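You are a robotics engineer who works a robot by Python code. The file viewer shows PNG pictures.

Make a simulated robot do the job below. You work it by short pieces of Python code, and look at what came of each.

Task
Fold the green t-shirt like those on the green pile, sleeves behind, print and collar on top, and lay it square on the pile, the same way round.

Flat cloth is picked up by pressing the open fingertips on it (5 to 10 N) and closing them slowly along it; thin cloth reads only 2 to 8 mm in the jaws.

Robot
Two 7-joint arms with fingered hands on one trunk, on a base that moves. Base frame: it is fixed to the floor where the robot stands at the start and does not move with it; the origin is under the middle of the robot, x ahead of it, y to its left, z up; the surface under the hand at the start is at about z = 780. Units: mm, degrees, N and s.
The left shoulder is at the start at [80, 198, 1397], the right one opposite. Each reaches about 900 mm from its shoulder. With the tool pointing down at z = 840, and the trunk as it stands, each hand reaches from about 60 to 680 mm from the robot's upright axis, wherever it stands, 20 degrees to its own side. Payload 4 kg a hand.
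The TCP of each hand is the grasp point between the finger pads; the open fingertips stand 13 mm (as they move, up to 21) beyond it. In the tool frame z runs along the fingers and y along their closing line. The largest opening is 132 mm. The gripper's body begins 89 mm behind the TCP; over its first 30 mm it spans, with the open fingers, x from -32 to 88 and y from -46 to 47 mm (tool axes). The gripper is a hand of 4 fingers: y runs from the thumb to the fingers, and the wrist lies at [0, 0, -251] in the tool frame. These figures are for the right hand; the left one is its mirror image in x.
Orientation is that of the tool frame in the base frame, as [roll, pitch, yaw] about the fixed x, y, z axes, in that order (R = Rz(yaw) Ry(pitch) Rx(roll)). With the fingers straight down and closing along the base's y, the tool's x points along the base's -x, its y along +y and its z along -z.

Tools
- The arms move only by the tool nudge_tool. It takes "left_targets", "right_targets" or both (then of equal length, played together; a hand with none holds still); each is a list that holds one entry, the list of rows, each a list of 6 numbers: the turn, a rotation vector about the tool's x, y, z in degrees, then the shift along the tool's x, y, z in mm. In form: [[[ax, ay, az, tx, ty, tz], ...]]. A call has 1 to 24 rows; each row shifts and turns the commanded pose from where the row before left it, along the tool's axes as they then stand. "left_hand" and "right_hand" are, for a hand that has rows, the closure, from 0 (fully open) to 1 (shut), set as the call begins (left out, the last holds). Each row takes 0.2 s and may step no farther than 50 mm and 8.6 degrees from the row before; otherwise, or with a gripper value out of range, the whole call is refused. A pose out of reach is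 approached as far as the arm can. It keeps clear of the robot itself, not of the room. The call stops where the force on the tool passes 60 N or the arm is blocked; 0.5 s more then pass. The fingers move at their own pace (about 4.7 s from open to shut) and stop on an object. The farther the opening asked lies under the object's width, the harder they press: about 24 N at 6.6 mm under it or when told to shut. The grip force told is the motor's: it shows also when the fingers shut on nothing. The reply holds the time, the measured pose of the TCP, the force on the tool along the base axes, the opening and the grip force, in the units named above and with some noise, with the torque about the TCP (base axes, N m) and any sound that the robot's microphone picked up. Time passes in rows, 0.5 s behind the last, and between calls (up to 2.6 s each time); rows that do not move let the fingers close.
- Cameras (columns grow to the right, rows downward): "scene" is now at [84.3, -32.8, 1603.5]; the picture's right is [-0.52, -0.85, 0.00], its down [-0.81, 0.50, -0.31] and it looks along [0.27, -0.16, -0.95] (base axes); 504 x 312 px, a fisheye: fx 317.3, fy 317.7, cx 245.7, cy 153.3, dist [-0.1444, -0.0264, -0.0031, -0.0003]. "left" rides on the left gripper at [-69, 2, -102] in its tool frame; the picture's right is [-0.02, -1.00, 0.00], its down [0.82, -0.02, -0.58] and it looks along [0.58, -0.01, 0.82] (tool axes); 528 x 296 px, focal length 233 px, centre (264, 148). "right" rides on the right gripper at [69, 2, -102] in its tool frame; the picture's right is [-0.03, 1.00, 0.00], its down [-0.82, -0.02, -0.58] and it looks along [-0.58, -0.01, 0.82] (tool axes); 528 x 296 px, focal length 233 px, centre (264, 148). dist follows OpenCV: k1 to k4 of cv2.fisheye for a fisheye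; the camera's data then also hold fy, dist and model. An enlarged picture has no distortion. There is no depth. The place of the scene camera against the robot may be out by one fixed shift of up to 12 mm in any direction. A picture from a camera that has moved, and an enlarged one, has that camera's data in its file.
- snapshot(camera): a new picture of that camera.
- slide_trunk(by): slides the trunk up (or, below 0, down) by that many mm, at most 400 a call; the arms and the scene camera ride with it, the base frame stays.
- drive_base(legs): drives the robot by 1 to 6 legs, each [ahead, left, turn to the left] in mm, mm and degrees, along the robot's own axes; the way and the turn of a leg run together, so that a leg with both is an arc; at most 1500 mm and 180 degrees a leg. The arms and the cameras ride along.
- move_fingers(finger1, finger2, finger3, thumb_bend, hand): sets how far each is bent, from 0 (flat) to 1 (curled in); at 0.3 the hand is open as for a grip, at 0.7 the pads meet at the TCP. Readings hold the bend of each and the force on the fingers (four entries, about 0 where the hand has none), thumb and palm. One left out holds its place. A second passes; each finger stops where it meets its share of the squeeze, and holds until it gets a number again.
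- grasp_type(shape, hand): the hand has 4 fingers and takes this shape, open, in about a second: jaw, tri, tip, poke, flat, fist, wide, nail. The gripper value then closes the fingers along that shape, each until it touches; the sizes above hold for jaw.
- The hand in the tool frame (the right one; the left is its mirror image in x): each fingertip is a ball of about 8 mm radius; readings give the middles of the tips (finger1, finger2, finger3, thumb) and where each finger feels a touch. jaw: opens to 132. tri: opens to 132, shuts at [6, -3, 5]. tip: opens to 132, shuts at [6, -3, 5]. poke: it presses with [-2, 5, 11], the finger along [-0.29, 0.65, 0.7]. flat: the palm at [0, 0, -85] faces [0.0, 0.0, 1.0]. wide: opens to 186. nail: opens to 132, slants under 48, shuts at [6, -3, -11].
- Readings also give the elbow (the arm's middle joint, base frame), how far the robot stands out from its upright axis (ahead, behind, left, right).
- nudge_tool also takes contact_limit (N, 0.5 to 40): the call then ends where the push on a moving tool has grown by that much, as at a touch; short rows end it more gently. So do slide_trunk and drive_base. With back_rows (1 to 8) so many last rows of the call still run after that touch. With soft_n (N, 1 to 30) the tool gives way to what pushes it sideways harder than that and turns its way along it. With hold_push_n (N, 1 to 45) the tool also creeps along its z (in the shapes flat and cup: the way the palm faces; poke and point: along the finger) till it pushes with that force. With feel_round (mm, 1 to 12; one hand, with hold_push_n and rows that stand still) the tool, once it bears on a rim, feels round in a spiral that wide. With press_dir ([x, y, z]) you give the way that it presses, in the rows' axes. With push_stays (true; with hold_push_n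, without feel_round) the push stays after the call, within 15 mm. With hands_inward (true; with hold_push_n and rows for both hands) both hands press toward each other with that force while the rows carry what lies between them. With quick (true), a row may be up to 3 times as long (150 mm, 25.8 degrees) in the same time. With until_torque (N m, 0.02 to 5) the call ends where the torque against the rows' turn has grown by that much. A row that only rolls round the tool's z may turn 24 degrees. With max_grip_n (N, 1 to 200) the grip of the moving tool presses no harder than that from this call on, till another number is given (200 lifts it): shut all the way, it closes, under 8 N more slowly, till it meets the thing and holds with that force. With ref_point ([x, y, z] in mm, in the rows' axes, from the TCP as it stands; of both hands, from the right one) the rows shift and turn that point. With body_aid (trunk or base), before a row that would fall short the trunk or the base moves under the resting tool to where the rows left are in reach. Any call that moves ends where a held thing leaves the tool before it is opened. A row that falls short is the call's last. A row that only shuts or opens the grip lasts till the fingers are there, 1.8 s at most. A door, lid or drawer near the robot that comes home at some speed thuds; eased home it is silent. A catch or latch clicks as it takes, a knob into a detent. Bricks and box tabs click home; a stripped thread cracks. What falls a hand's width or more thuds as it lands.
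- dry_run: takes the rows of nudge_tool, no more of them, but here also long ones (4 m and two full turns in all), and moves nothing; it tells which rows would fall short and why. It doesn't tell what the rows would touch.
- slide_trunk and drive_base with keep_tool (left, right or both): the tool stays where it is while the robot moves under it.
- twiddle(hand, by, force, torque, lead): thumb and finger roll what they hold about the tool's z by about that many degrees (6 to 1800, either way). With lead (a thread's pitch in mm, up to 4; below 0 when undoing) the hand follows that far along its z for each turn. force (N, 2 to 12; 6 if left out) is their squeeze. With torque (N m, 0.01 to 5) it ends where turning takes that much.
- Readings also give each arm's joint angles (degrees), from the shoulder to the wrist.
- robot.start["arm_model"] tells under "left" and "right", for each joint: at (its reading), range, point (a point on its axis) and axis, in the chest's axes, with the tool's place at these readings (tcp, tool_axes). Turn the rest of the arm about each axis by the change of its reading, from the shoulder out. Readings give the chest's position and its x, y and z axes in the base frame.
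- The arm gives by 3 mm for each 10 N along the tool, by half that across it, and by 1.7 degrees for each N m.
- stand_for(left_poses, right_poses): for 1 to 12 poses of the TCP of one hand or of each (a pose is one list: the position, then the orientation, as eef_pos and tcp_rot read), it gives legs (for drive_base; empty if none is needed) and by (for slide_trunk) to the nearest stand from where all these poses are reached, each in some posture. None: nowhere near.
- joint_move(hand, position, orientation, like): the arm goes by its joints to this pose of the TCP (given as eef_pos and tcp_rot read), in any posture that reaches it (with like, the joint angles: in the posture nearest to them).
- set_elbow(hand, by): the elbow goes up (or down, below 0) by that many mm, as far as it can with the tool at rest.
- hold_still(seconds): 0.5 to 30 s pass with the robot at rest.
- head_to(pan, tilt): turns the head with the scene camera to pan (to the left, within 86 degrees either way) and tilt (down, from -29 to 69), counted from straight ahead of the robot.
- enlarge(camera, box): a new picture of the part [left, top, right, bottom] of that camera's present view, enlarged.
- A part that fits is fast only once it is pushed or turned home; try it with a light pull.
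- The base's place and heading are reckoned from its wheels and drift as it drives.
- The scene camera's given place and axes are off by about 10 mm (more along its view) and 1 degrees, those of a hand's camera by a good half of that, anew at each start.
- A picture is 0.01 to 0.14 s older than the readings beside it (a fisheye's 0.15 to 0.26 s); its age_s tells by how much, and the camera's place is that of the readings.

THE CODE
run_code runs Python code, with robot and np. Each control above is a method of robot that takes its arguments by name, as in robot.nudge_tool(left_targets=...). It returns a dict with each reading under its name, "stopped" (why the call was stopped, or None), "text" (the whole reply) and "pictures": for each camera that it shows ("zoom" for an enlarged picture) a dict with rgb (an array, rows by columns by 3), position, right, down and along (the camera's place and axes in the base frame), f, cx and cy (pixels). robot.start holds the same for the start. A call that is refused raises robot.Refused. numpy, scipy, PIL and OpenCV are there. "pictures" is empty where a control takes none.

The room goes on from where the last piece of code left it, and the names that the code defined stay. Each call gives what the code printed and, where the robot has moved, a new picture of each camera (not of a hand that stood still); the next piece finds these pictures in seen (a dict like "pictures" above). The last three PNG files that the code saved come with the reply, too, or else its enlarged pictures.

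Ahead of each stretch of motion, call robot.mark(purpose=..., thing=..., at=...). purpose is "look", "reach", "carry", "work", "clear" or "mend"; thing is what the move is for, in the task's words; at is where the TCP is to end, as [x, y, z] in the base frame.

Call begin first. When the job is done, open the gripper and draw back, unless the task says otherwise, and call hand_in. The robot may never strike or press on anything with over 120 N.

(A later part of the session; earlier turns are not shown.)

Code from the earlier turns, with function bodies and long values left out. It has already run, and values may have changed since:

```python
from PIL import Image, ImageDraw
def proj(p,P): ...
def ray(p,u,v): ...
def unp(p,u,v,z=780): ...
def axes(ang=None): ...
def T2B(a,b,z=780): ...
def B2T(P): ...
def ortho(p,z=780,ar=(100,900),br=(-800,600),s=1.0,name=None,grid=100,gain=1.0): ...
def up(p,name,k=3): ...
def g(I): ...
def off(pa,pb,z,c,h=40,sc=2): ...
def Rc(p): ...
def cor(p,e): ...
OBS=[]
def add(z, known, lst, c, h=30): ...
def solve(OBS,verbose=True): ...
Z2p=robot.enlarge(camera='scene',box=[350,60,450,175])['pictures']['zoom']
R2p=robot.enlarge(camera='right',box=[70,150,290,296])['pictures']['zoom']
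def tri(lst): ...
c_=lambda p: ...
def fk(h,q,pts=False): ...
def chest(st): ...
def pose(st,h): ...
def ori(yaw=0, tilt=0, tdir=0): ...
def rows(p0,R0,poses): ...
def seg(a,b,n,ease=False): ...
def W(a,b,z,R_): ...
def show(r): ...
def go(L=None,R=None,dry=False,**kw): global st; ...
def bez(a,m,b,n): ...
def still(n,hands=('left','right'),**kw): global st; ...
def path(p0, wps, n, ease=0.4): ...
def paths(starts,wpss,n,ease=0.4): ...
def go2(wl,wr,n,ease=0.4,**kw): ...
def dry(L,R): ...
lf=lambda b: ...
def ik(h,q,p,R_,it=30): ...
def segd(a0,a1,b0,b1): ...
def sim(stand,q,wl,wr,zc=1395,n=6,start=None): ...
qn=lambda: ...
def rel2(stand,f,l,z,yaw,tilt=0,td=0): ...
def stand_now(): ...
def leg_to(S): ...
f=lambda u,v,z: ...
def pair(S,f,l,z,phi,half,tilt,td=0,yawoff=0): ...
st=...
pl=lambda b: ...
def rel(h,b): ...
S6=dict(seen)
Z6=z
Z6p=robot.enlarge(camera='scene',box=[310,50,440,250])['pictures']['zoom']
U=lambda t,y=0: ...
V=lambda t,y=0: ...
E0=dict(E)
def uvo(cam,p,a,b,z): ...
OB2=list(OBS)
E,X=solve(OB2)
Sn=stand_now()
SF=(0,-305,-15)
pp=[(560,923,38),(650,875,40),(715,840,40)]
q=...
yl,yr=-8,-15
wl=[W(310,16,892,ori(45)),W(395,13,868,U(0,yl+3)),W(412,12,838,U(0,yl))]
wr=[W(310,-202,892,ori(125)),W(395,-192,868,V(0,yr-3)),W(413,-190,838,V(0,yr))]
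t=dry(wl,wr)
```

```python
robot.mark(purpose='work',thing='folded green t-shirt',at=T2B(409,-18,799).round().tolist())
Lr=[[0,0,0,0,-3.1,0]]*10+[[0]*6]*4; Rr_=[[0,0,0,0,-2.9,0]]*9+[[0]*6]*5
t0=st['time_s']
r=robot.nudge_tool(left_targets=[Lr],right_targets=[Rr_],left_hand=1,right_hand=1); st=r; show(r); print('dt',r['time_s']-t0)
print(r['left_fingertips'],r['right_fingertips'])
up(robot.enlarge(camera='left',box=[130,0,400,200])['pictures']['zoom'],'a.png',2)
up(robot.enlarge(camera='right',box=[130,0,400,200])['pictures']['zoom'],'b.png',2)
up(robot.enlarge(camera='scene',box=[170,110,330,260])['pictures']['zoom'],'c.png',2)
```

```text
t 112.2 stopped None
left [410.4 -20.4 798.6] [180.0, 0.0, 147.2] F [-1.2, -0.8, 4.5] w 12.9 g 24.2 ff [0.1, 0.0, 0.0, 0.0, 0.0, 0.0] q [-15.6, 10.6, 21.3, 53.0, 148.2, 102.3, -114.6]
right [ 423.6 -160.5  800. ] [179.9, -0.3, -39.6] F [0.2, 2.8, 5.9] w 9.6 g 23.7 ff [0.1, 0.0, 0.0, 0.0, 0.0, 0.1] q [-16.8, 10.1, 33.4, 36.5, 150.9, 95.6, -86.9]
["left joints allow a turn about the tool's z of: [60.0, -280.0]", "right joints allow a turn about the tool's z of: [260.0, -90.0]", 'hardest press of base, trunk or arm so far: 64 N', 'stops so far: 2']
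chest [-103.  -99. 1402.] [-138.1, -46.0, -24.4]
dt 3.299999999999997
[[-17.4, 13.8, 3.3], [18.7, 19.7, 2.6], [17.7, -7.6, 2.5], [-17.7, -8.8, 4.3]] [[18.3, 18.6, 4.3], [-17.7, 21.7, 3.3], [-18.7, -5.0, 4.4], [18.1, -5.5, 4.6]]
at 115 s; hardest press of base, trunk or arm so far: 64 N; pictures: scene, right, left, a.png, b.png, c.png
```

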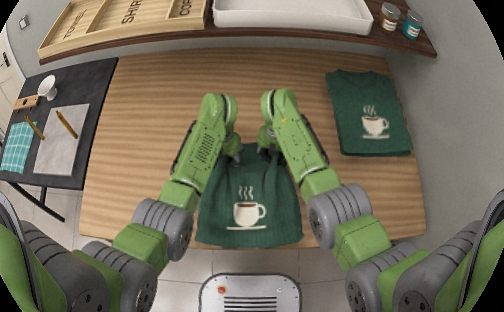

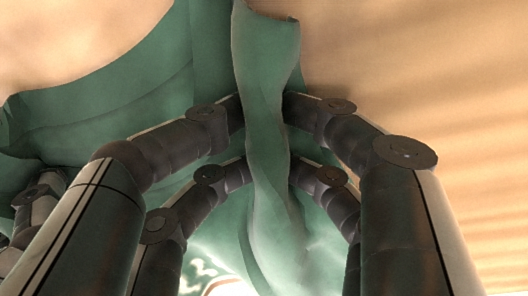

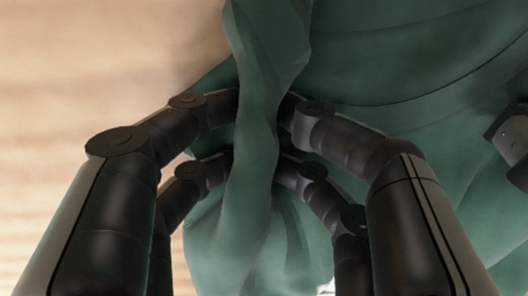

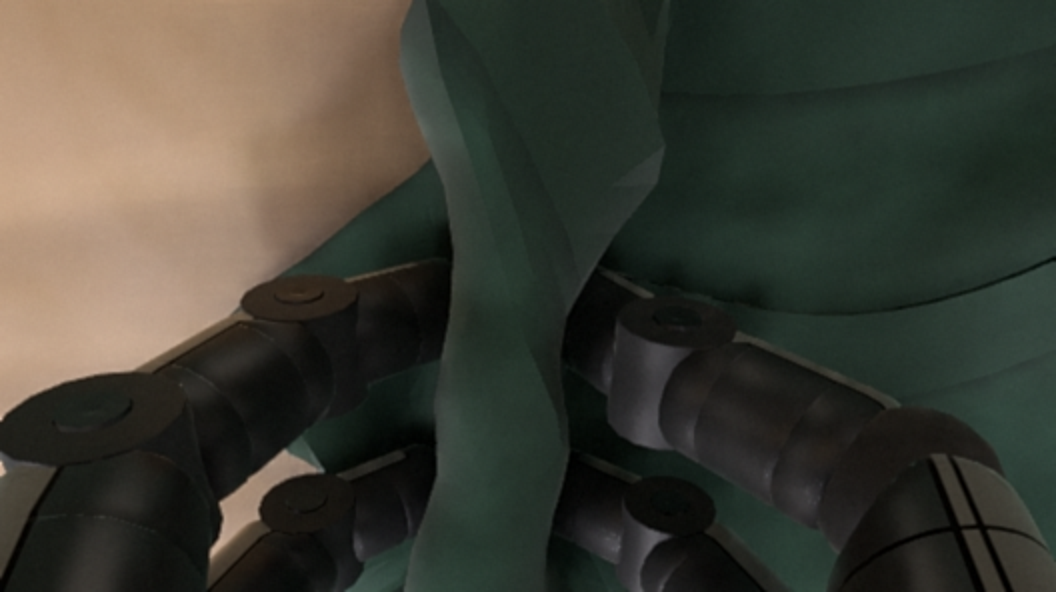

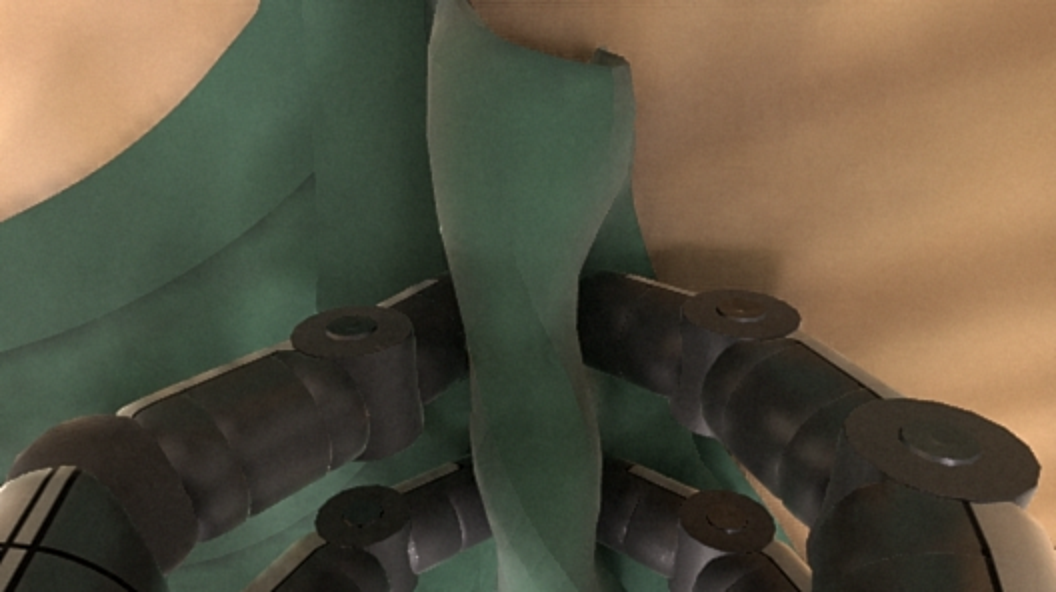

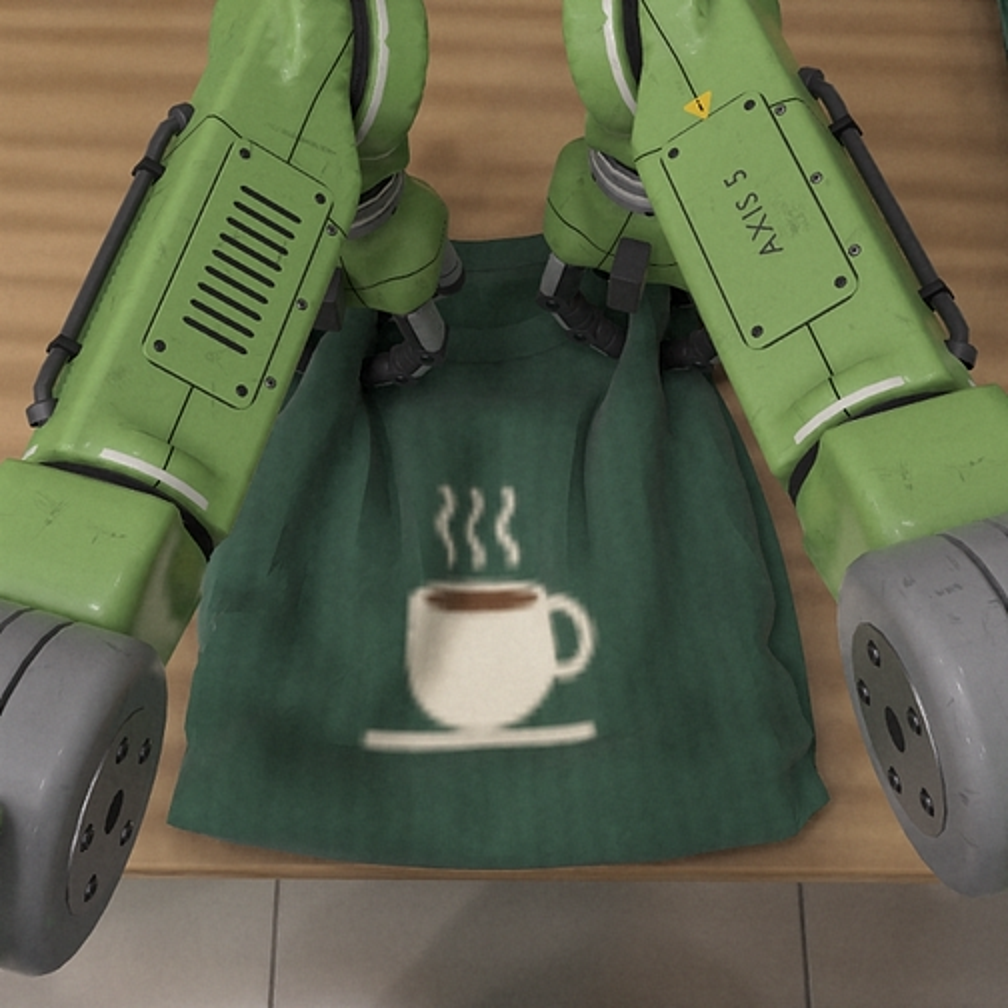

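```python
GL=B2T(pose(st,'left')[0])[:2];GR=B2T(pose(st,'right')[0])[:2];GM=(GL+GR)/2;print(GM)
def hold(a,b,z_,tilt,rot=0):
    c,s_=np.cos(np.radians(rot)),np.sin(np.radians(rot));M=np.array([[c,-s_],[s_,c]])
    l=np.array([a,b])+M@(GL-GM); r_=np.array([a,b])+M@(GR-GM)
    return W(l[0],l[1],z_,U(tilt,yl+rot)),W(r_[0],r_[1],z_,V(tilt,yr+rot))
def hp(lst):
    ws=[hold(*x) for x in lst]; return [w[0] for w in ws],[w[1] for w in ws]
robot.mark(purpose='carry',thing='folded green t-shirt',at=T2B(390,-20,905).round().tolist())
r=go2(*hp([(414,GM[1],835,1),(397,GM[1],905,8)]),8,ease=0.6)
up(robot.enlarge(camera='scene',box=[170,110,330,260])['pictures']['zoom'],'c.png',2)
```

```text
[417.00957194 -90.46816794]
t 117.7 stopped None
left [388.2 -19.2 901.3] [-180.0, 7.9, 147.7] F [-5.3, -1.5, -1.6] w 12.6 g 23.9 ff [0.1, 0.0, 0.1, 0.1, 0.0, 0.1] q [-17.1, -8.6, 38.7, 74.4, 138.2, 119.3, -121.6]
right [ 402.3 -160.7  902.6] [-179.9, -8.0, -39.9] F [-0.1, 3.7, -1.0] w 9.3 g 23.6 ff [0.0, 0.1, 0.0, 0.0, 0.0, 0.0] q [-20.0, -11.5, 55.5, 54.7, 138.7, 112.3, -91.7]
["left joints allow a turn about the tool's z of: [50.0, -300.0]", "right joints allow a turn about the tool's z of: [270.0, -80.0]", 'hardest press of base, trunk or arm so far: 64 N', 'stops so far: 2']
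chest [-102.  -98. 1402.] [-138.1, -46.0, -24.4]
at 118 s; hardest press of base, trunk or arm so far: 64 N; pictures: scene, right, left, c.png
```

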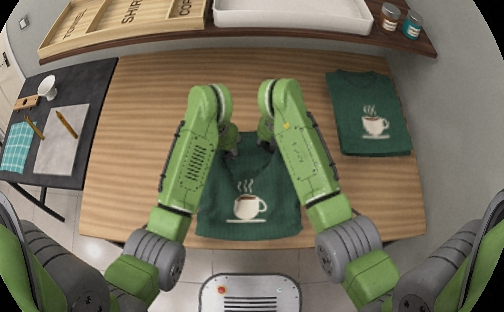

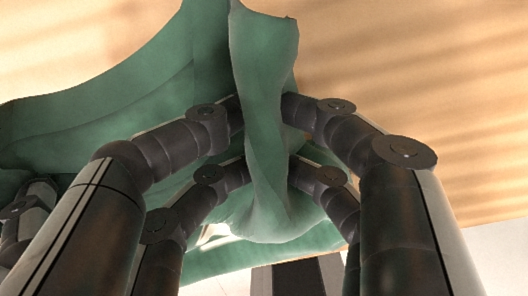

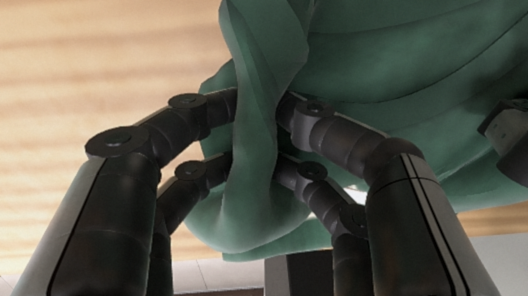

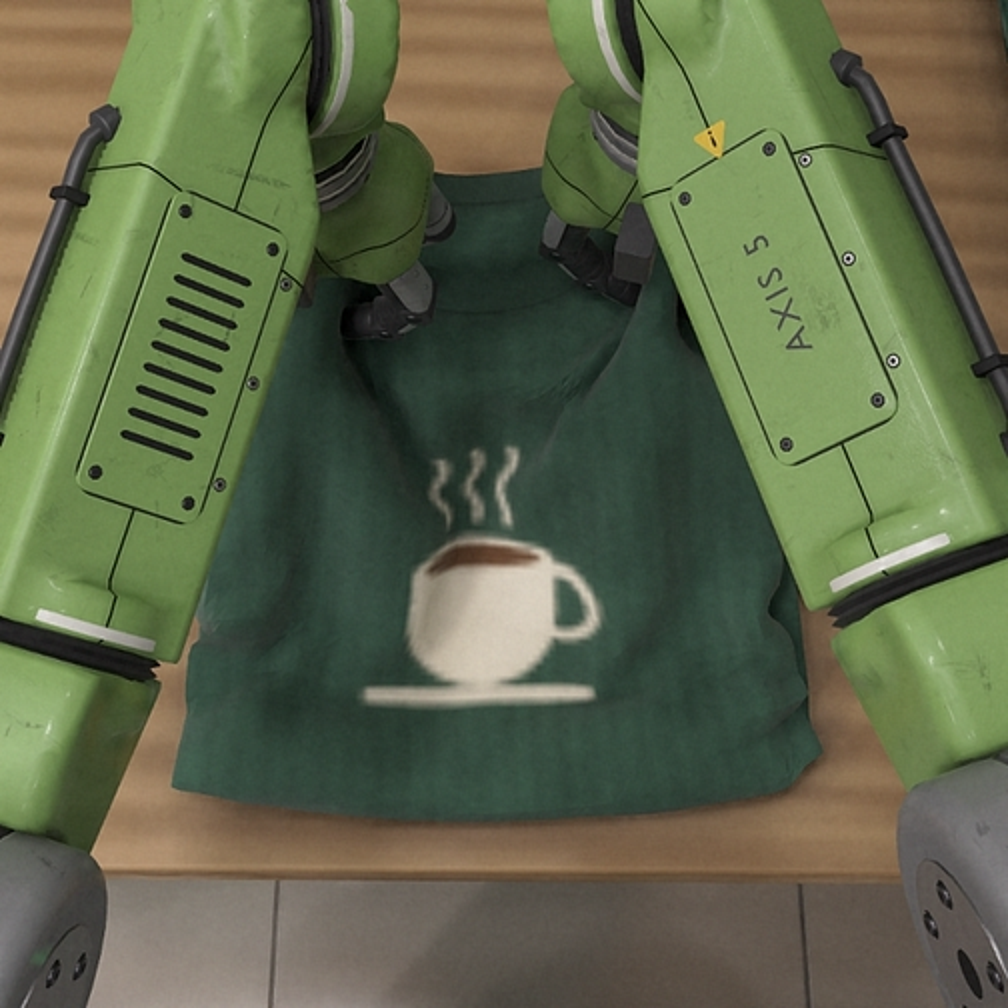

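```python
Sn=stand_now(); SF=(0,-303,-15)
wl,wr=hp([(385,GM[1],980,12,0),(382,-110,1070,16,3),(385,-150,1100,18,10),(389,-188,1105,18,17)])
sim(Sn,qn(),wl,wr,zc=1402); t=dry(wl,wr);print(t, leg_to(SF))
if 'every row' in t:
    robot.mark(purpose='carry',thing='folded green t-shirt',at=T2B(450,-447,1105).round().tolist())
    r=go2(wl,wr,16,ease=0.7)
    up(robot.enlarge(camera='scene',box=[170,40,400,260])['pictures']['zoom'],'c.png',2)
```

```text
L [-18, -15, 50, 81, 130, 132, -129] 0 [327, -13, 1226] | R [-22, -18, 67, 60, 130, 123, -98] 0 [341, -147, 1226] | gap 135
L [-22, -19, 65, 81, 116, 147, -135] 0 [302, -34, 1311] | R [-20, -24, 83, 61, 121, 134, -111] 0 [324, -165, 1312] | gap 133
L [-30, -16, 69, 76, 106, 152, -127] 0 [289, -85, 1339] | R [-13, -27, 88, 62, 124, 134, -124] 0 [326, -211, 1339] | gap 132
L [-37, -10, 69, 70, 99, 155, -118] 0 [285, -135, 1344] | R [-6, -26, 89, 60, 130, 133, -135] 0 [338, -256, 1344] | gap 126
every row is in reach [132.2, -188.8, -15.2]
t 125.9 stopped None
left [ 361.8 -124.1 1105.9] [-179.8, 18.4, 164.1] F [-0.1, -4.9, -3.8] w 12.9 g 23.8 ff [0.0, 0.0, 0.0, 0.1, 0.0, 0.1] q [-37.5, -12.6, 71.0, 70.4, 100.8, 153.6, -116.5]
right [ 418.  -254.  1104.8] [-179.8, -17.6, -23.0] F [-0.9, 2.6, -1.1] w 9.0 g 23.9 ff [0.0, 0.0, 0.0, 0.0, 0.0, 0.0] q [-6.0, -23.3, 83.3, 65.7, 126.0, 138.3, -138.7]
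["left joints allow a turn about the tool's z of: [70.0, -290.0]", "right joints allow a turn about the tool's z of: [330.0, -40.0]", 'hardest press of base, trunk or arm so far: 64 N', 'stops so far: 2']
chest [-102.  -99. 1403.] [-138.1, -46.0, -24.4]
at 127 s; hardest press of base, trunk or arm so far: 64 N; pictures: scene, right, left, c.png
```

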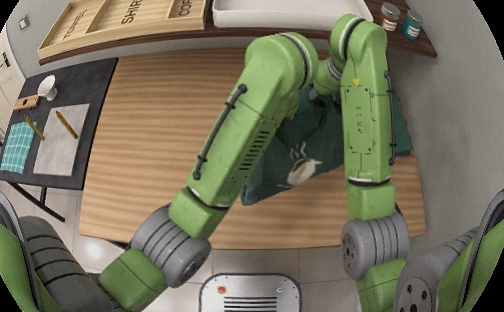

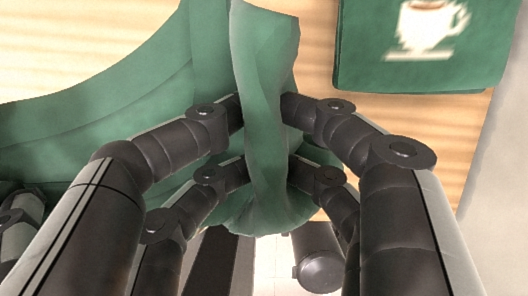

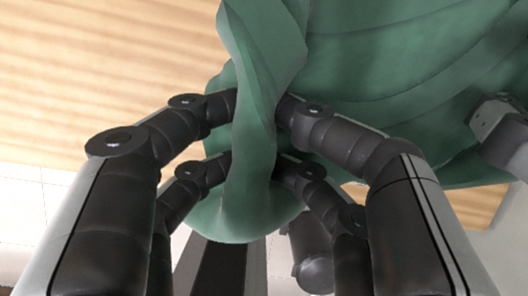

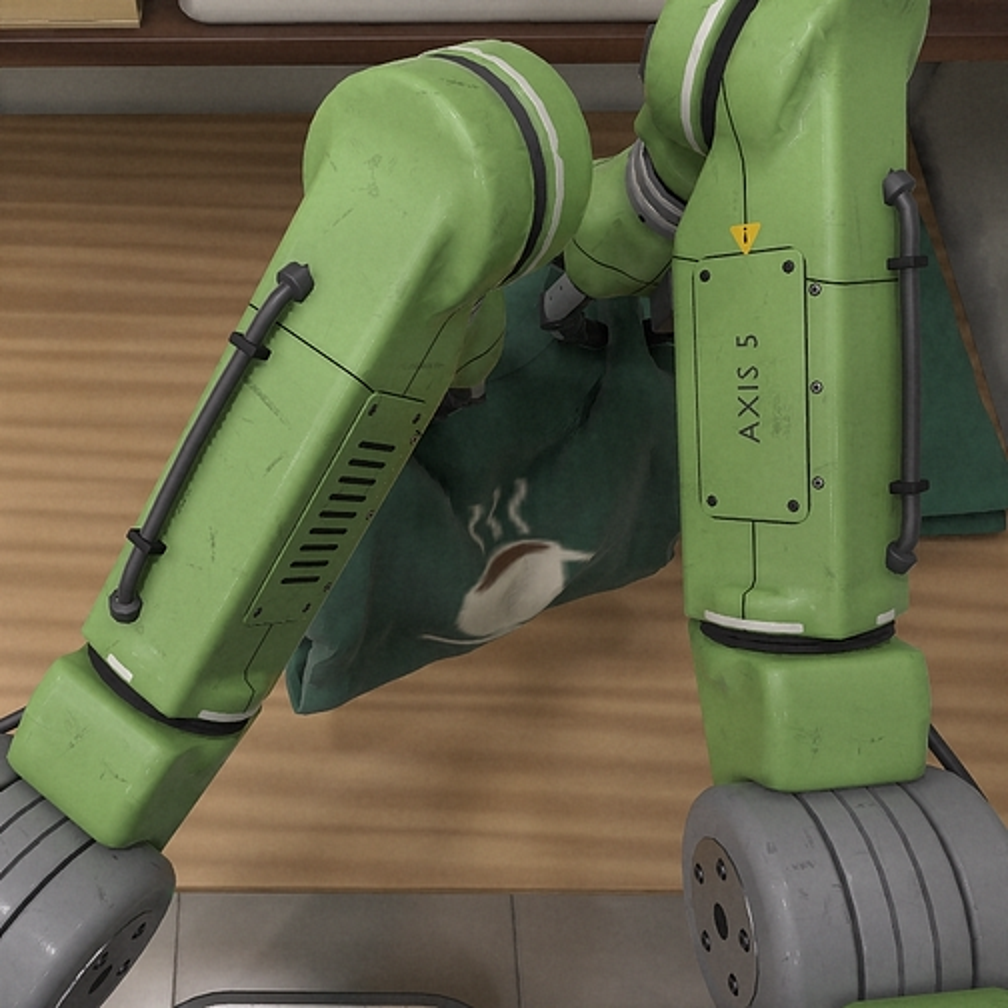

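```python
rp=cor(seen['right'],E['r']);lp=cor(seen['left'],E['l'])
zr=robot.enlarge(camera='right',box=[250,200,380,296])['pictures']['zoom']; up(zr,'a.png',2)
for z_ in (300,350,400,450):
    print(z_,B2T(unp(rp,321,274,z_)).round(),B2T(unp(rp,298,274,z_)).round(),B2T(unp(rp,344,274,z_)).round(),B2T(unp(lp,315,274,z_)).round())
print('base',[B2T(unp(c_(Z6),u/2,v/2,z_)).round() for z_ in(250,350) for u,v in[(500,930),(268,1005),(722,1005)]])
```

```text
300 [-492. -552.  300.] [-496. -438.  300.] [-489. -666.  300.] [-484. -543.  300.]
350 [-441. -536.  350.] [-444. -428.  350.] [-438. -644.  350.] [-436. -520.  350.]
400 [-390. -520.  400.] [-393. -419.  400.] [-387. -622.  400.] [-389. -497.  400.]
450 [-338. -504.  450.] [-341. -409.  450.] [-335. -600.  450.] [-341. -474.  450.]
base [array([124., -96., 250.]), array([ 59., 112., 250.]), array([  64., -295.,  250.]), array([115., -96., 350.]), array([ 55.,  97., 350.]), array([  59., -280.,  350.])]
at 127 s; hardest press of base, trunk or arm so far: 64 N; pictures: a.png
```

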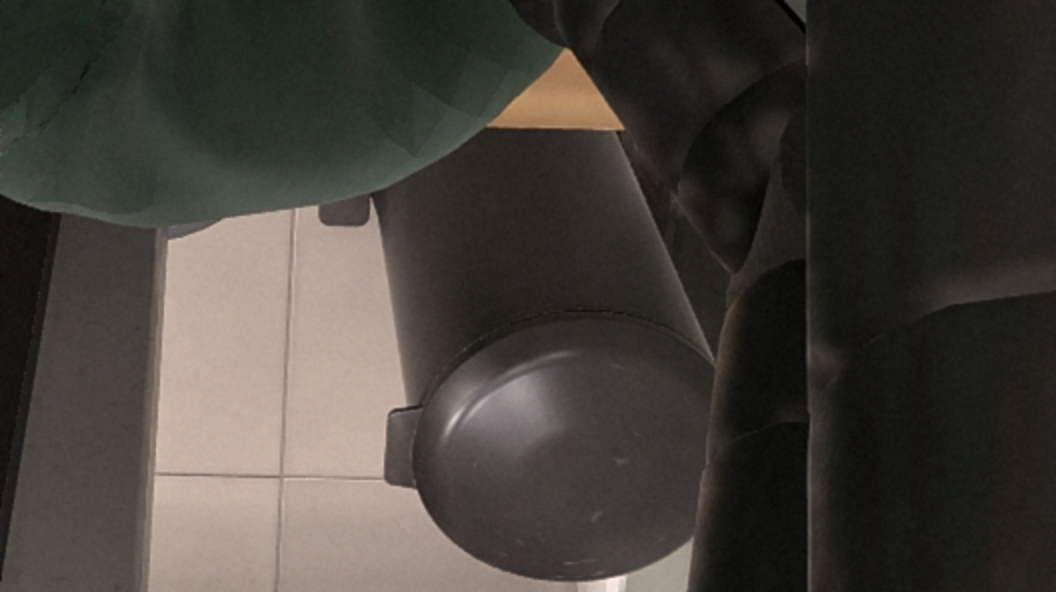

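```python
r=robot.drive_base(legs=[leg_to((3,-300,-15))]); st=r; show(r); print(stand_now())
S7=dict(seen)
z=robot.enlarge(camera='scene',box=[90,10,420,290])['pictures']['zoom']; up(z,'a.png',2); Z7=z
ortho(c_(z),z=812,ar=(100,950),br=(-800,-100),s=1.3,name='c.png',grid=50);
```

```text
t 129.5 stopped None
left [ 451.6 -452.4 1104.2] [179.8, 18.1, 149.1] F [-4.6, -3.2, -3.6] w 12.9 g 24.1 ff [0.0, 0.1, 0.0, 0.0, 0.0, 0.0] q [-37.6, -13.3, 72.7, 68.6, 101.9, 152.2, -114.9]
right [ 471.6 -592.  1103.7] [-179.7, -17.8, -37.8] F [0.7, 2.7, -0.1] w 9.0 g 23.9 ff [0.0, 0.0, 0.1, 0.1, 0.1, 0.0] q [-5.9, -23.7, 83.2, 66.3, 126.4, 137.9, -138.9]
['hardest press of base, trunk or arm so far: 64 N', 'stops so far: 2']
chest [  10. -307. 1403.] [-120.9, -279.9, -39.6]
(np.float64(6.590348169895702), np.float64(-304.823534706557), np.float64(-15.0))
at 130 s; hardest press of base, trunk or arm so far: 64 N; pictures: scene, right, left, a.png, c.png
```

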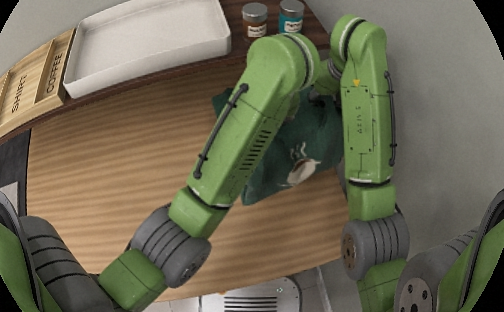

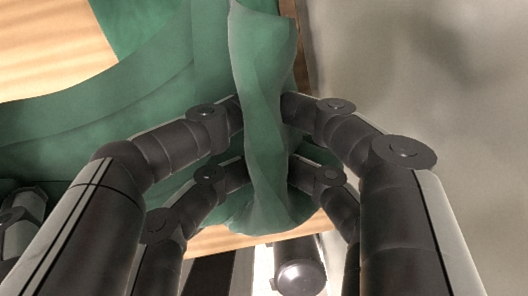

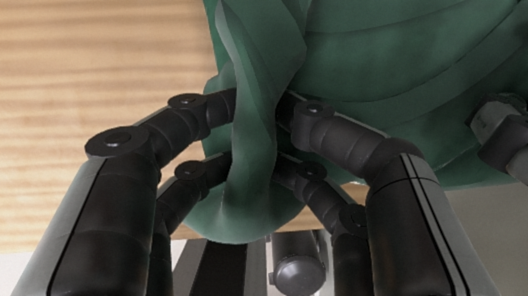

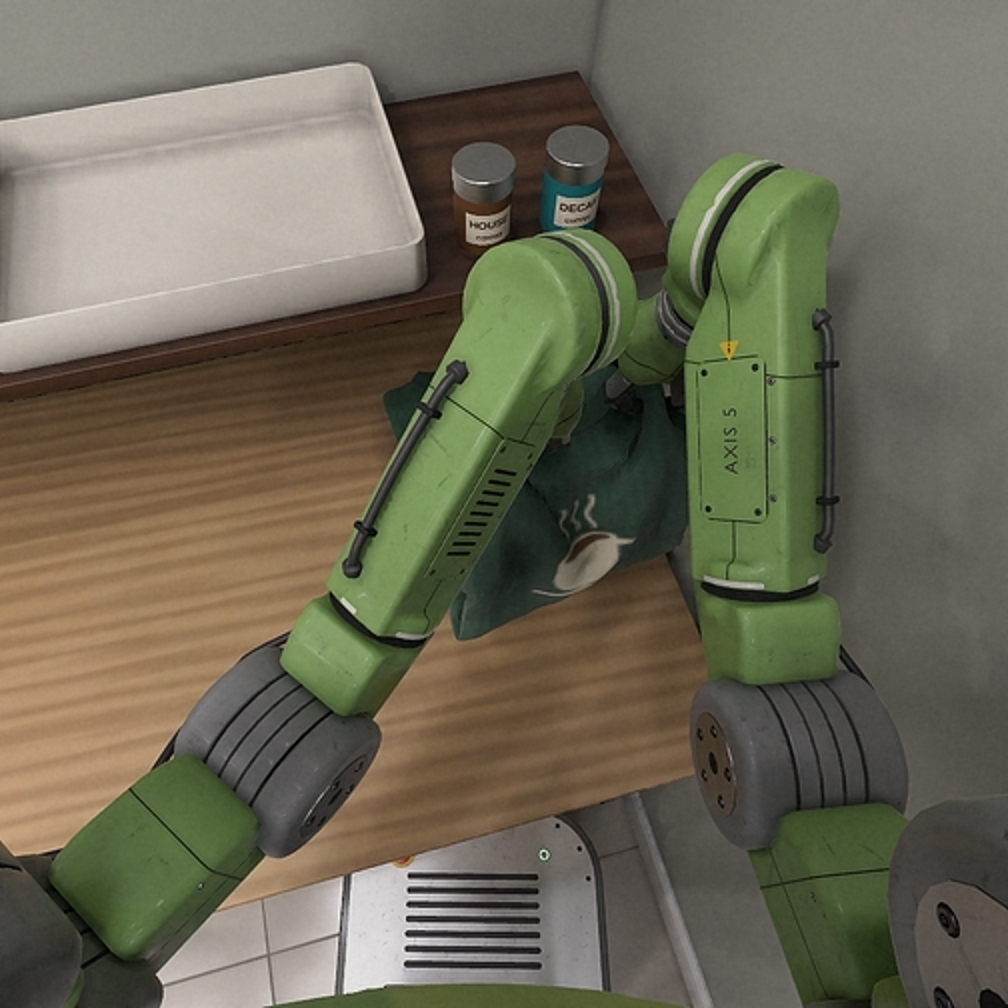

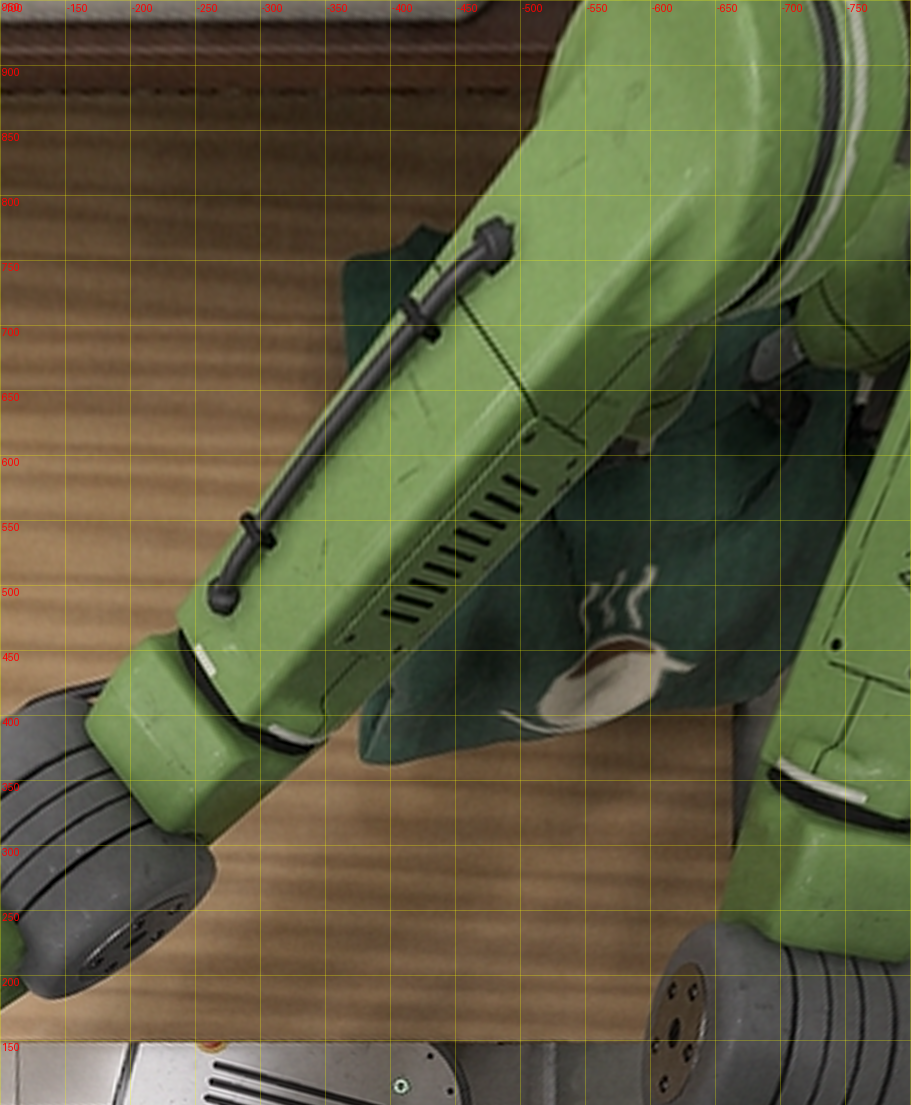

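```python
pz=c_(Z6p); pold=cor(Z6p,E0['s'])
PILE={k:B2T(unp(pz,*proj(pold,T2B(a,b,815)),812))[:2] for k,(a,b) in {'neckL':(773,-426),'neckR':(782,-571),'shL':(748,-369),'shR':(763,-643),'nearL':(424,-387),'nearR':(436,-655),'nearM':(421,-520)}.items()}
print({k:v.round() for k,v in PILE.items()})
ortho(cor(S7['right'],E['r']),z=812,ar=(300,750),br=(-750,-300),s=1.6,name='a.png',grid=50)
ortho(cor(S7['left'],E['l']),z=812,ar=(300,750),br=(-750,-300),s=1.6,name='b.png',grid=50)
Sn=stand_now()
for dz in (45,65):
    wl,wr=hp([(510,-517,1012,29,1),(556,-515,958,38,1),(590,-514,922,40,1),(650,-512,875,40,1),(703,-511,843,40,1)])
    wl.append(W(694,-415,838,U(40,yl+1)));wr.append(W(703,-608,838,V(40,yr+1)))
    sim(Sn,qn(),wl,wr,zc=1403-dz)
    up_=lambda ws:[(p+np.array([0,0,dz]),R_) for p,R_ in ws]
    print(dz,dry(up_(wl),up_(wr)))
```

```text
{'neckL': array([ 775., -420.]), 'neckR': array([ 785., -564.]), 'shL': array([ 750., -363.]), 'shR': array([ 766., -635.]), 'nearL': array([ 428., -383.]), 'nearR': array([ 442., -649.]), 'nearM': array([ 426., -515.])}
L [-35, -9, 51, 81, 116, 126, -99] 0 [381, -432, 1232] | R [-8, -19, 64, 76, 140, 112, -120] 0 [400, -557, 1232] | gap 123
L [-33, -6, 37, 83, 125, 101, -84] 0 [395, -426, 1156] | R [-10, -14, 50, 75, 149, 87, -107] 0 [413, -547, 1156] | gap 119
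L [-30, -2, 31, 78, 129, 89, -78] 0 [422, -424, 1115] | R [-11, -7, 43, 68, 152, 76, -101] 0 [441, -545, 1115] | gap 119
L [-25, 9, 22, 65, 136, 75, -74] 0 [482, -422, 1068] | R [-12, 9, 31, 52, 155, 63, -94] 0 [501, -543, 1068] | gap 120
L [-21, 22, 14, 51, 141, 62, -70] 0 [535, -421, 1036] | R [-12, 30, 16, 35, 157, 48, -86] 0 [554, -542, 1036] | gap 120
L [-18, 18, 15, 54, 142, 62, -73] 0 [534, -395, 1031] | R [-9, 28, 17, 36, 160, 48, -90] 0 [546, -569, 1031] | gap 172
45 every row is in reach
L [-35, -9, 54, 80, 113, 130, -102] 0 [381, -432, 1232] | R [-8, -18, 67, 75, 138, 116, -122] 0 [400, -557, 1232] | gap 123
L [-33, -7, 40, 83, 123, 105, -87] 0 [395, -426, 1156] | R [-10, -14, 53, 76, 147, 91, -108] 0 [414, -548, 1156] | gap 119
L [-30, -2, 33, 79, 128, 93, -81] 0 [422, -424, 1115] | R [-11, -8, 45, 69, 151, 80, -102] 0 [441, -545, 1115] | gap 119
L [-25, 8, 25, 67, 136, 78, -77] 0 [482, -422, 1068] | R [-12, 8, 34, 54, 154, 67, -96] 0 [501, -543, 1068] | gap 119
L [-21, 20, 16, 54, 140, 66, -73] 0 [535, -421, 1036] | R [-12, 27, 20, 38, 156, 53, -89] 0 [554, -542, 1036] | gap 120
L [-18, 17, 18, 57, 142, 66, -76] 0 [534, -395, 1031] | R [-9, 25, 20, 39, 159, 52, -92] 0 [546, -569, 1031] | gap 172
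65 every row is in reach
at 131 s; hardest press of base, trunk or arm so far: 64 N; pictures: scene, a.png, b.png
```

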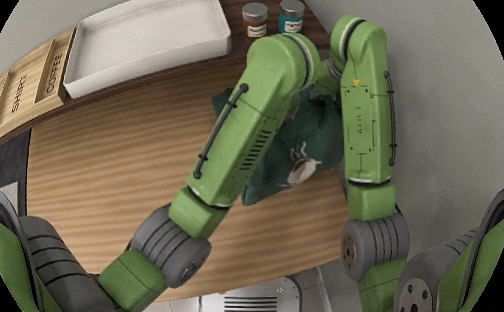

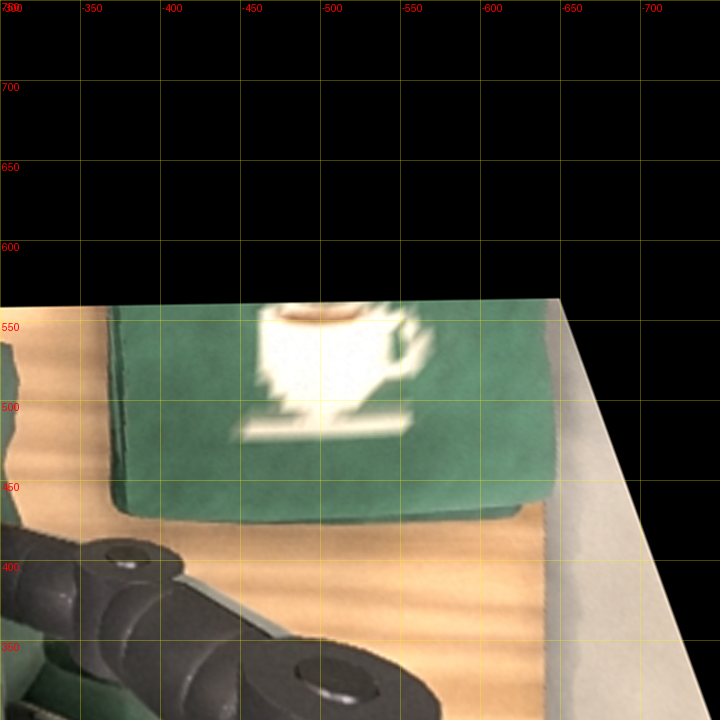

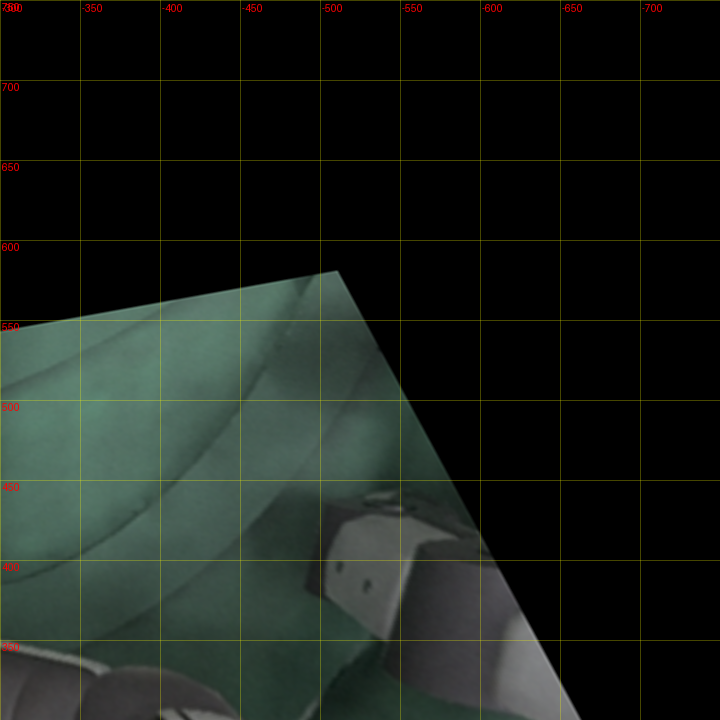

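```python
S7=st['pictures']
ortho(cor(S7['right'],E['r']),z=812,ar=(300,750),br=(-750,-300),s=1.6,name='a.png',grid=50)
ortho(cor(S7['left'],E['l']),z=812,ar=(300,750),br=(-750,-300),s=1.6,name='b.png',grid=50)
def hold(a,b,z_,tilt,rot=0,dl=0):
    c,s_=np.cos(np.radians(rot)),np.sin(np.radians(rot));M=np.array([[c,-s_],[s_,c]])
    l=np.array([a,b])+M@(GL-GM); r_=np.array([a,b])+M@(GR-GM)
    return W(l[0],l[1],z_,U(tilt,yl+rot+dl)),W(r_[0],r_[1],z_,V(tilt,yr+rot))
plan=[(510,-517,1010,29,1,4),(556,-515,958,38,1,7),(590,-514,922,40,1,7),(650,-512,877,40,1,7),(700,-511,850,40,1,7)]
wl,wr=hp(plan); sim(Sn,qn(),wl,wr,zc=1353)
print('wall',[B2T(unp(c_(Z7),u/2,v/2,z_)).round() for u,v,z_ in [(640,800,80),(700,975,80),(622,800,0),(690,1000,0)]])
print('shelf back corner',[B2T(unp(c_(Z7),578/2,72/2,z_)).round() for z_ in (1110,1130,1150)],'front top/bottom',[B2T(unp(c_(Z7),u/2,v/2,z_)).round() for u,v,z_ in [(400,303,1130),(400,322,1108)]])
```

```text
Traceback (most recent call last):
  File "code54", line 2, in <module>
    ortho(cor(S7['right'],E['r']),z=812,ar=(300,750),br=(-750,-300),s=1.6,name='a.png',grid=50)
              ~~^^^^^^^^^
KeyError: 'right'
at 131 s; hardest press of base, trunk or arm so far: 64 N; pictures: none, as the robot has not moved
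```

```python
S7={c:robot.snapshot(camera=c)['pictures'][c] for c in('left','right')}
ortho(cor(S7['right'],E['r']),z=812,ar=(300,750),br=(-750,-300),s=1.6,name='a.png',grid=50)
ortho(cor(S7['left'],E['l']),z=812,ar=(300,750),br=(-750,-300),s=1.6,name='b.png',grid=50)
def hold(a,b,z_,tilt,rot=0,dl=0):
    c,s_=np.cos(np.radians(rot)),np.sin(np.radians(rot));M=np.array([[c,-s_],[s_,c]])
    l=np.array([a,b])+M@(GL-GM); r_=np.array([a,b])+M@(GR-GM)
    return W(l[0],l[1],z_,U(tilt,yl+rot+dl)),W(r_[0],r_[1],z_,V(tilt,yr+rot))
plan=[(510,-517,1010,29,1,4),(556,-515,958,38,1,7),(590,-514,922,40,1,7),(650,-512,877,40,1,7),(700,-511,850,40,1,7)]
wl,wr=hp(plan); sim(Sn,qn(),wl,wr,zc=1353)
print('wall',[B2T(unp(c_(Z7),u/2,v/2,z_)).round() for u,v,z_ in [(640,800,80),(700,975,80),(622,800,0),(690,1000,0)]])
print('shelf back corner',[B2T(unp(c_(Z7),578/2,72/2,z_)).round() for z_ in (1110,1130,1150)],'front top/bottom',[B2T(unp(c_(Z7),u/2,v/2,z_)).round() for u,v,z_ in [(400,303,1130),(400,322,1108)]])
```

```text
L [-36, -7, 51, 80, 112, 128, -97] 0 [381, -441, 1230] | R [-8, -19, 64, 75, 139, 113, -121] 0 [400, -557, 1230] | gap 115
L [-35, -4, 38, 80, 118, 106, -79] 0 [394, -445, 1156] | R [-10, -14, 51, 75, 148, 88, -107] 0 [413, -547, 1156] | gap 101
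L [-32, 1, 31, 75, 123, 94, -72] 0 [421, -444, 1115] | R [-11, -7, 43, 68, 151, 77, -101] 0 [441, -545, 1115] | gap 99
L [-27, 12, 22, 63, 130, 80, -67] 0 [481, -442, 1070] | R [-12, 9, 32, 53, 154, 64, -94] 0 [501, -543, 1070] | gap 100
L [-23, 24, 14, 50, 134, 68, -62] 0 [530, -441, 1043] | R [-12, 27, 19, 37, 156, 52, -88] 0 [551, -542, 1043] | gap 100
wall [array([ 161., -704.,   80.]), array([-152., -702.,   80.]), array([ 173., -686.,    0.]), array([-199., -686.,    0.])]
shelf back corner [array([ 941., -686., 1110.]), array([ 909., -672., 1130.]), array([ 878., -659., 1150.])] front top/bottom [array([ 605., -388., 1130.]), array([ 602., -385., 1108.])]
at 131 s; hardest press of base, trunk or arm so far: 64 N; pictures: a.png, b.png
```

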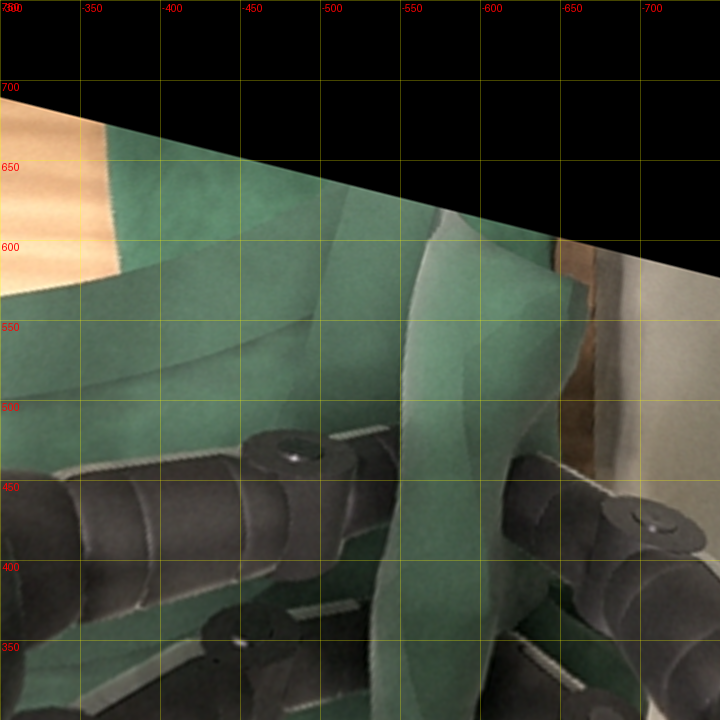

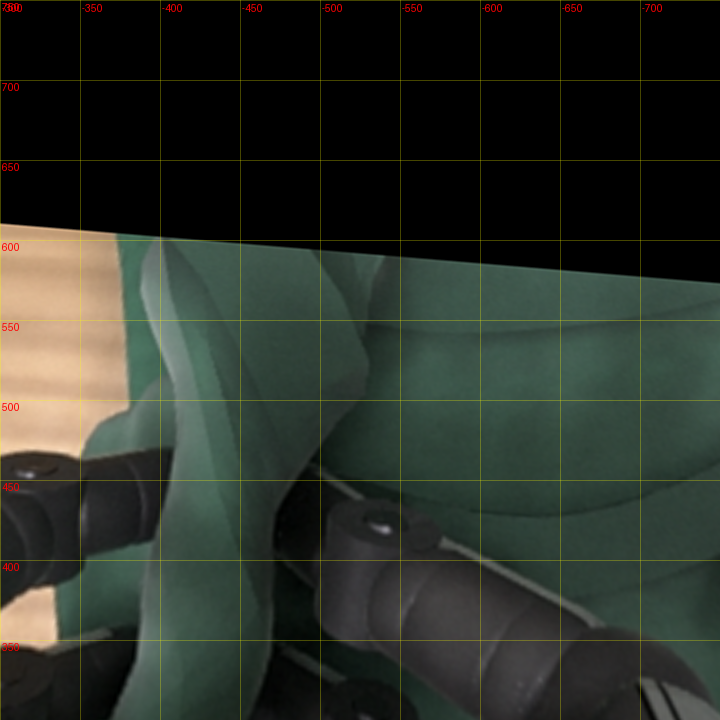

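```python
plan=[(510,-519,1010,29,1,-4),(556,-517,958,38,1,-7),(590,-516,922,40,1,-7),(650,-514,877,40,1,-7)]
wl,wr=hp(plan); sim(Sn,qn(),wl,wr,zc=1353)
robot.mark(purpose='carry',thing='folded green t-shirt',at=T2B(642,-444,877).round().tolist())
r=robot.slide_trunk(by=-48); st=r; show(r)
t=dry(wl,wr);print(t)
if 'every row' in t and not r['stopped']:
    r=go2(wl,wr,18,ease=0.5)
    z=robot.enlarge(camera='scene',box=[160,10,420,240])['pictures']['zoom']; up(z,'a.png',2)
```

```text
L [-35, -9, 51, 82, 118, 125, -102] 0 [383, -426, 1230] | R [-8, -19, 64, 75, 140, 113, -121] 0 [400, -559, 1230] | gap 130
L [-31, -8, 38, 85, 130, 99, -91] 0 [398, -410, 1156] | R [-10, -14, 51, 75, 149, 88, -107] 0 [413, -549, 1156] | gap 137
L [-28, -4, 32, 80, 136, 87, -86] 0 [425, -407, 1115] | R [-11, -7, 43, 68, 152, 77, -101] 0 [441, -547, 1115] | gap 137
L [-23, 7, 24, 68, 143, 73, -84] 0 [485, -405, 1070] | R [-11, 9, 32, 53, 155, 64, -95] 0 [501, -545, 1070] | gap 137
t 132.2 stopped None
left [ 450.3 -450.3 1057. ] [180.0, 18.2, 149.1] F [-2.2, -2.7, -1.6] w 12.9 g 24.1 ff [0.0, 0.1, 0.0, 0.0, 0.1, 0.0] q [-37.6, -13.2, 72.2, 68.9, 101.9, 152.2, -115.0]
right [ 470.8 -589.5 1057.1] [-179.8, -17.9, -37.7] F [0.6, 2.9, -0.3] w 9.0 g 23.7 ff [0.0, 0.0, 0.1, 0.1, 0.1, 0.1] q [-6.0, -23.4, 82.8, 66.5, 126.3, 138.0, -138.9]
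['hardest press of base, trunk or arm so far: 64 N', 'stops so far: 2']
chest [   9. -305. 1356.] [-120.9, -279.7, -39.6]
every row is in reach
t 136.9 stopped None
left [ 642.4 -443.7  876. ] [-179.8, 39.8, 141.7] F [-5.0, -4.1, -2.4] w 12.6 g 23.8 ff [0.0, 0.0, 0.1, 0.0, 0.0, 0.1] q [-22.9, 6.1, 24.2, 67.9, 142.6, 72.9, -83.0]
right [ 657.5 -583.7  875.9] [179.9, -39.8, -38.7] F [-0.6, 3.3, -0.2] w 9.0 g 24.2 ff [0.1, 0.0, 0.0, 0.1, 0.1, 0.0] q [-11.5, 8.1, 32.0, 54.1, 154.0, 64.5, -94.4]
["left joints allow a turn about the tool's z of: [90.0, -250.0]", "right joints allow a turn about the tool's z of: [270.0, -80.0]", 'hardest press of base, trunk or arm so far: 64 N', 'stops so far: 2']
chest [  11. -305. 1356.] [-120.9, -279.7, -39.6]
at 138 s; hardest press of base, trunk or arm so far: 64 N; pictures: scene, right, left, a.png
```

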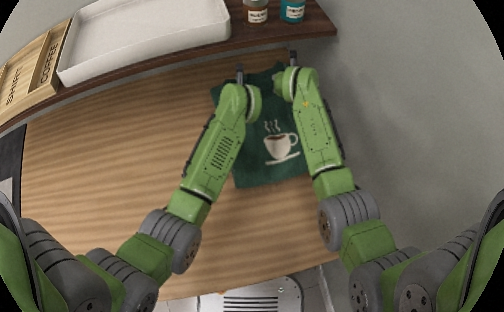

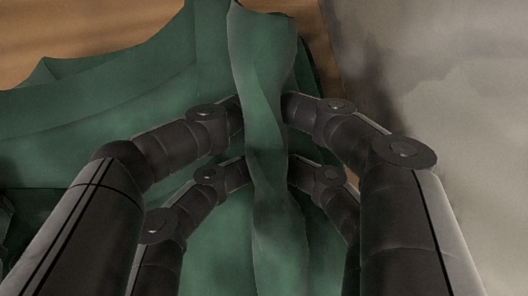

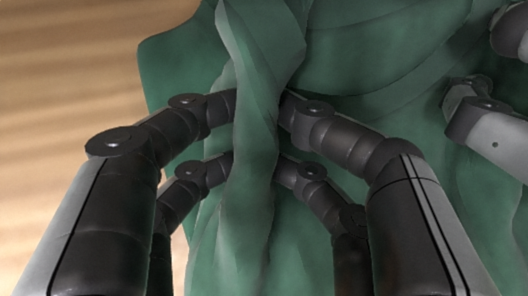

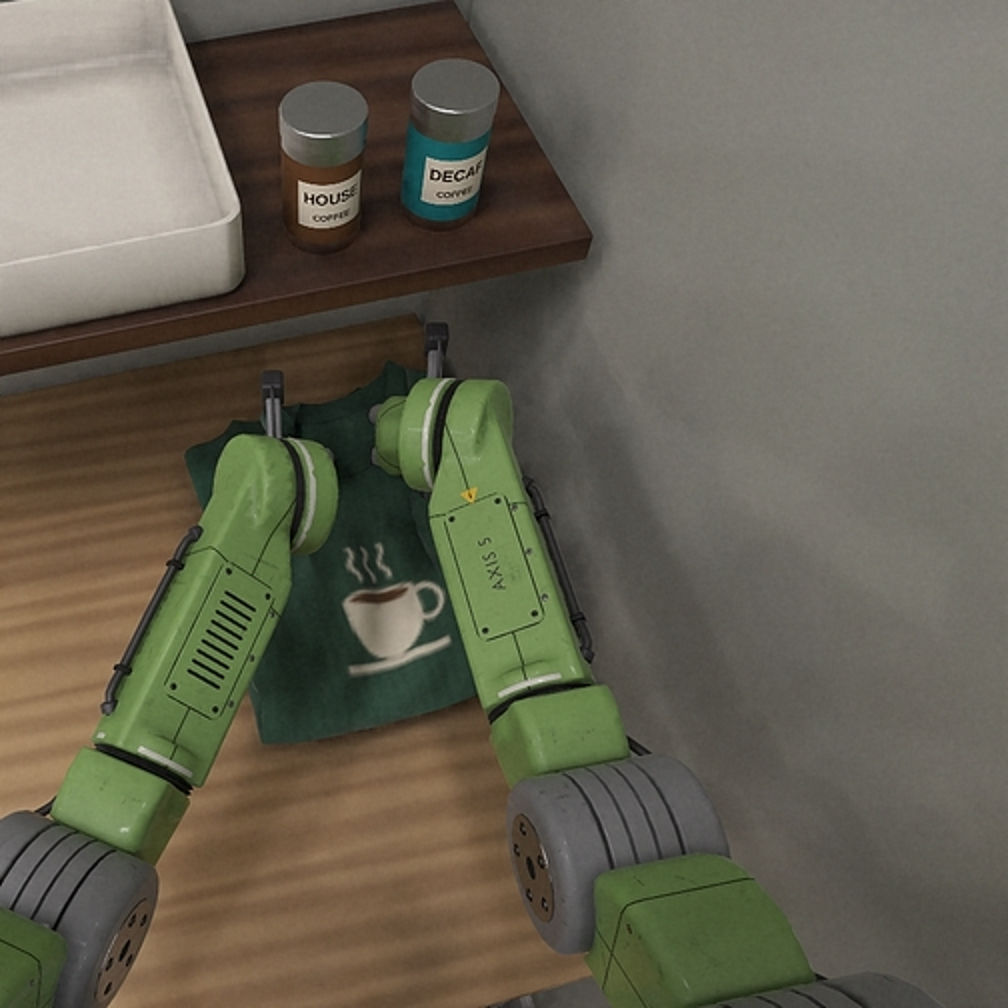

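```python
def outline(I,ar,br,s_,col=(255,0,255,200),d=(0,-2)):
    D=ImageDraw.Draw(I,'RGBA'); pts=[PILE[k]+np.array(d) for k in('nearL','nearM','nearR','shR','neckR','neckL','shL','nearL')]
    D.line([((br[1]-p[1])*s_,(ar[1]-p[0])*s_) for p in pts],fill=col,width=1); return I
def topv(p,z_,name,gain=1.5):
    ar,br=(330,850),(-720,-300); outline(ortho(p,z=z_,ar=ar,br=br,s=2,grid=50,gain=gain),ar,br,2).save(name)
z=robot.enlarge(camera='scene',box=[195,50,345,200])['pictures']['zoom']
topv(c_(z),820,'a.png')
topv(cor(seen['left'],E['l']),812,'b.png');topv(cor(seen['right'],E['r']),812,'c.png')
```

```text
at 138 s; hardest press of base, trunk or arm so far: 64 N; pictures: a.png, b.png, c.png
```

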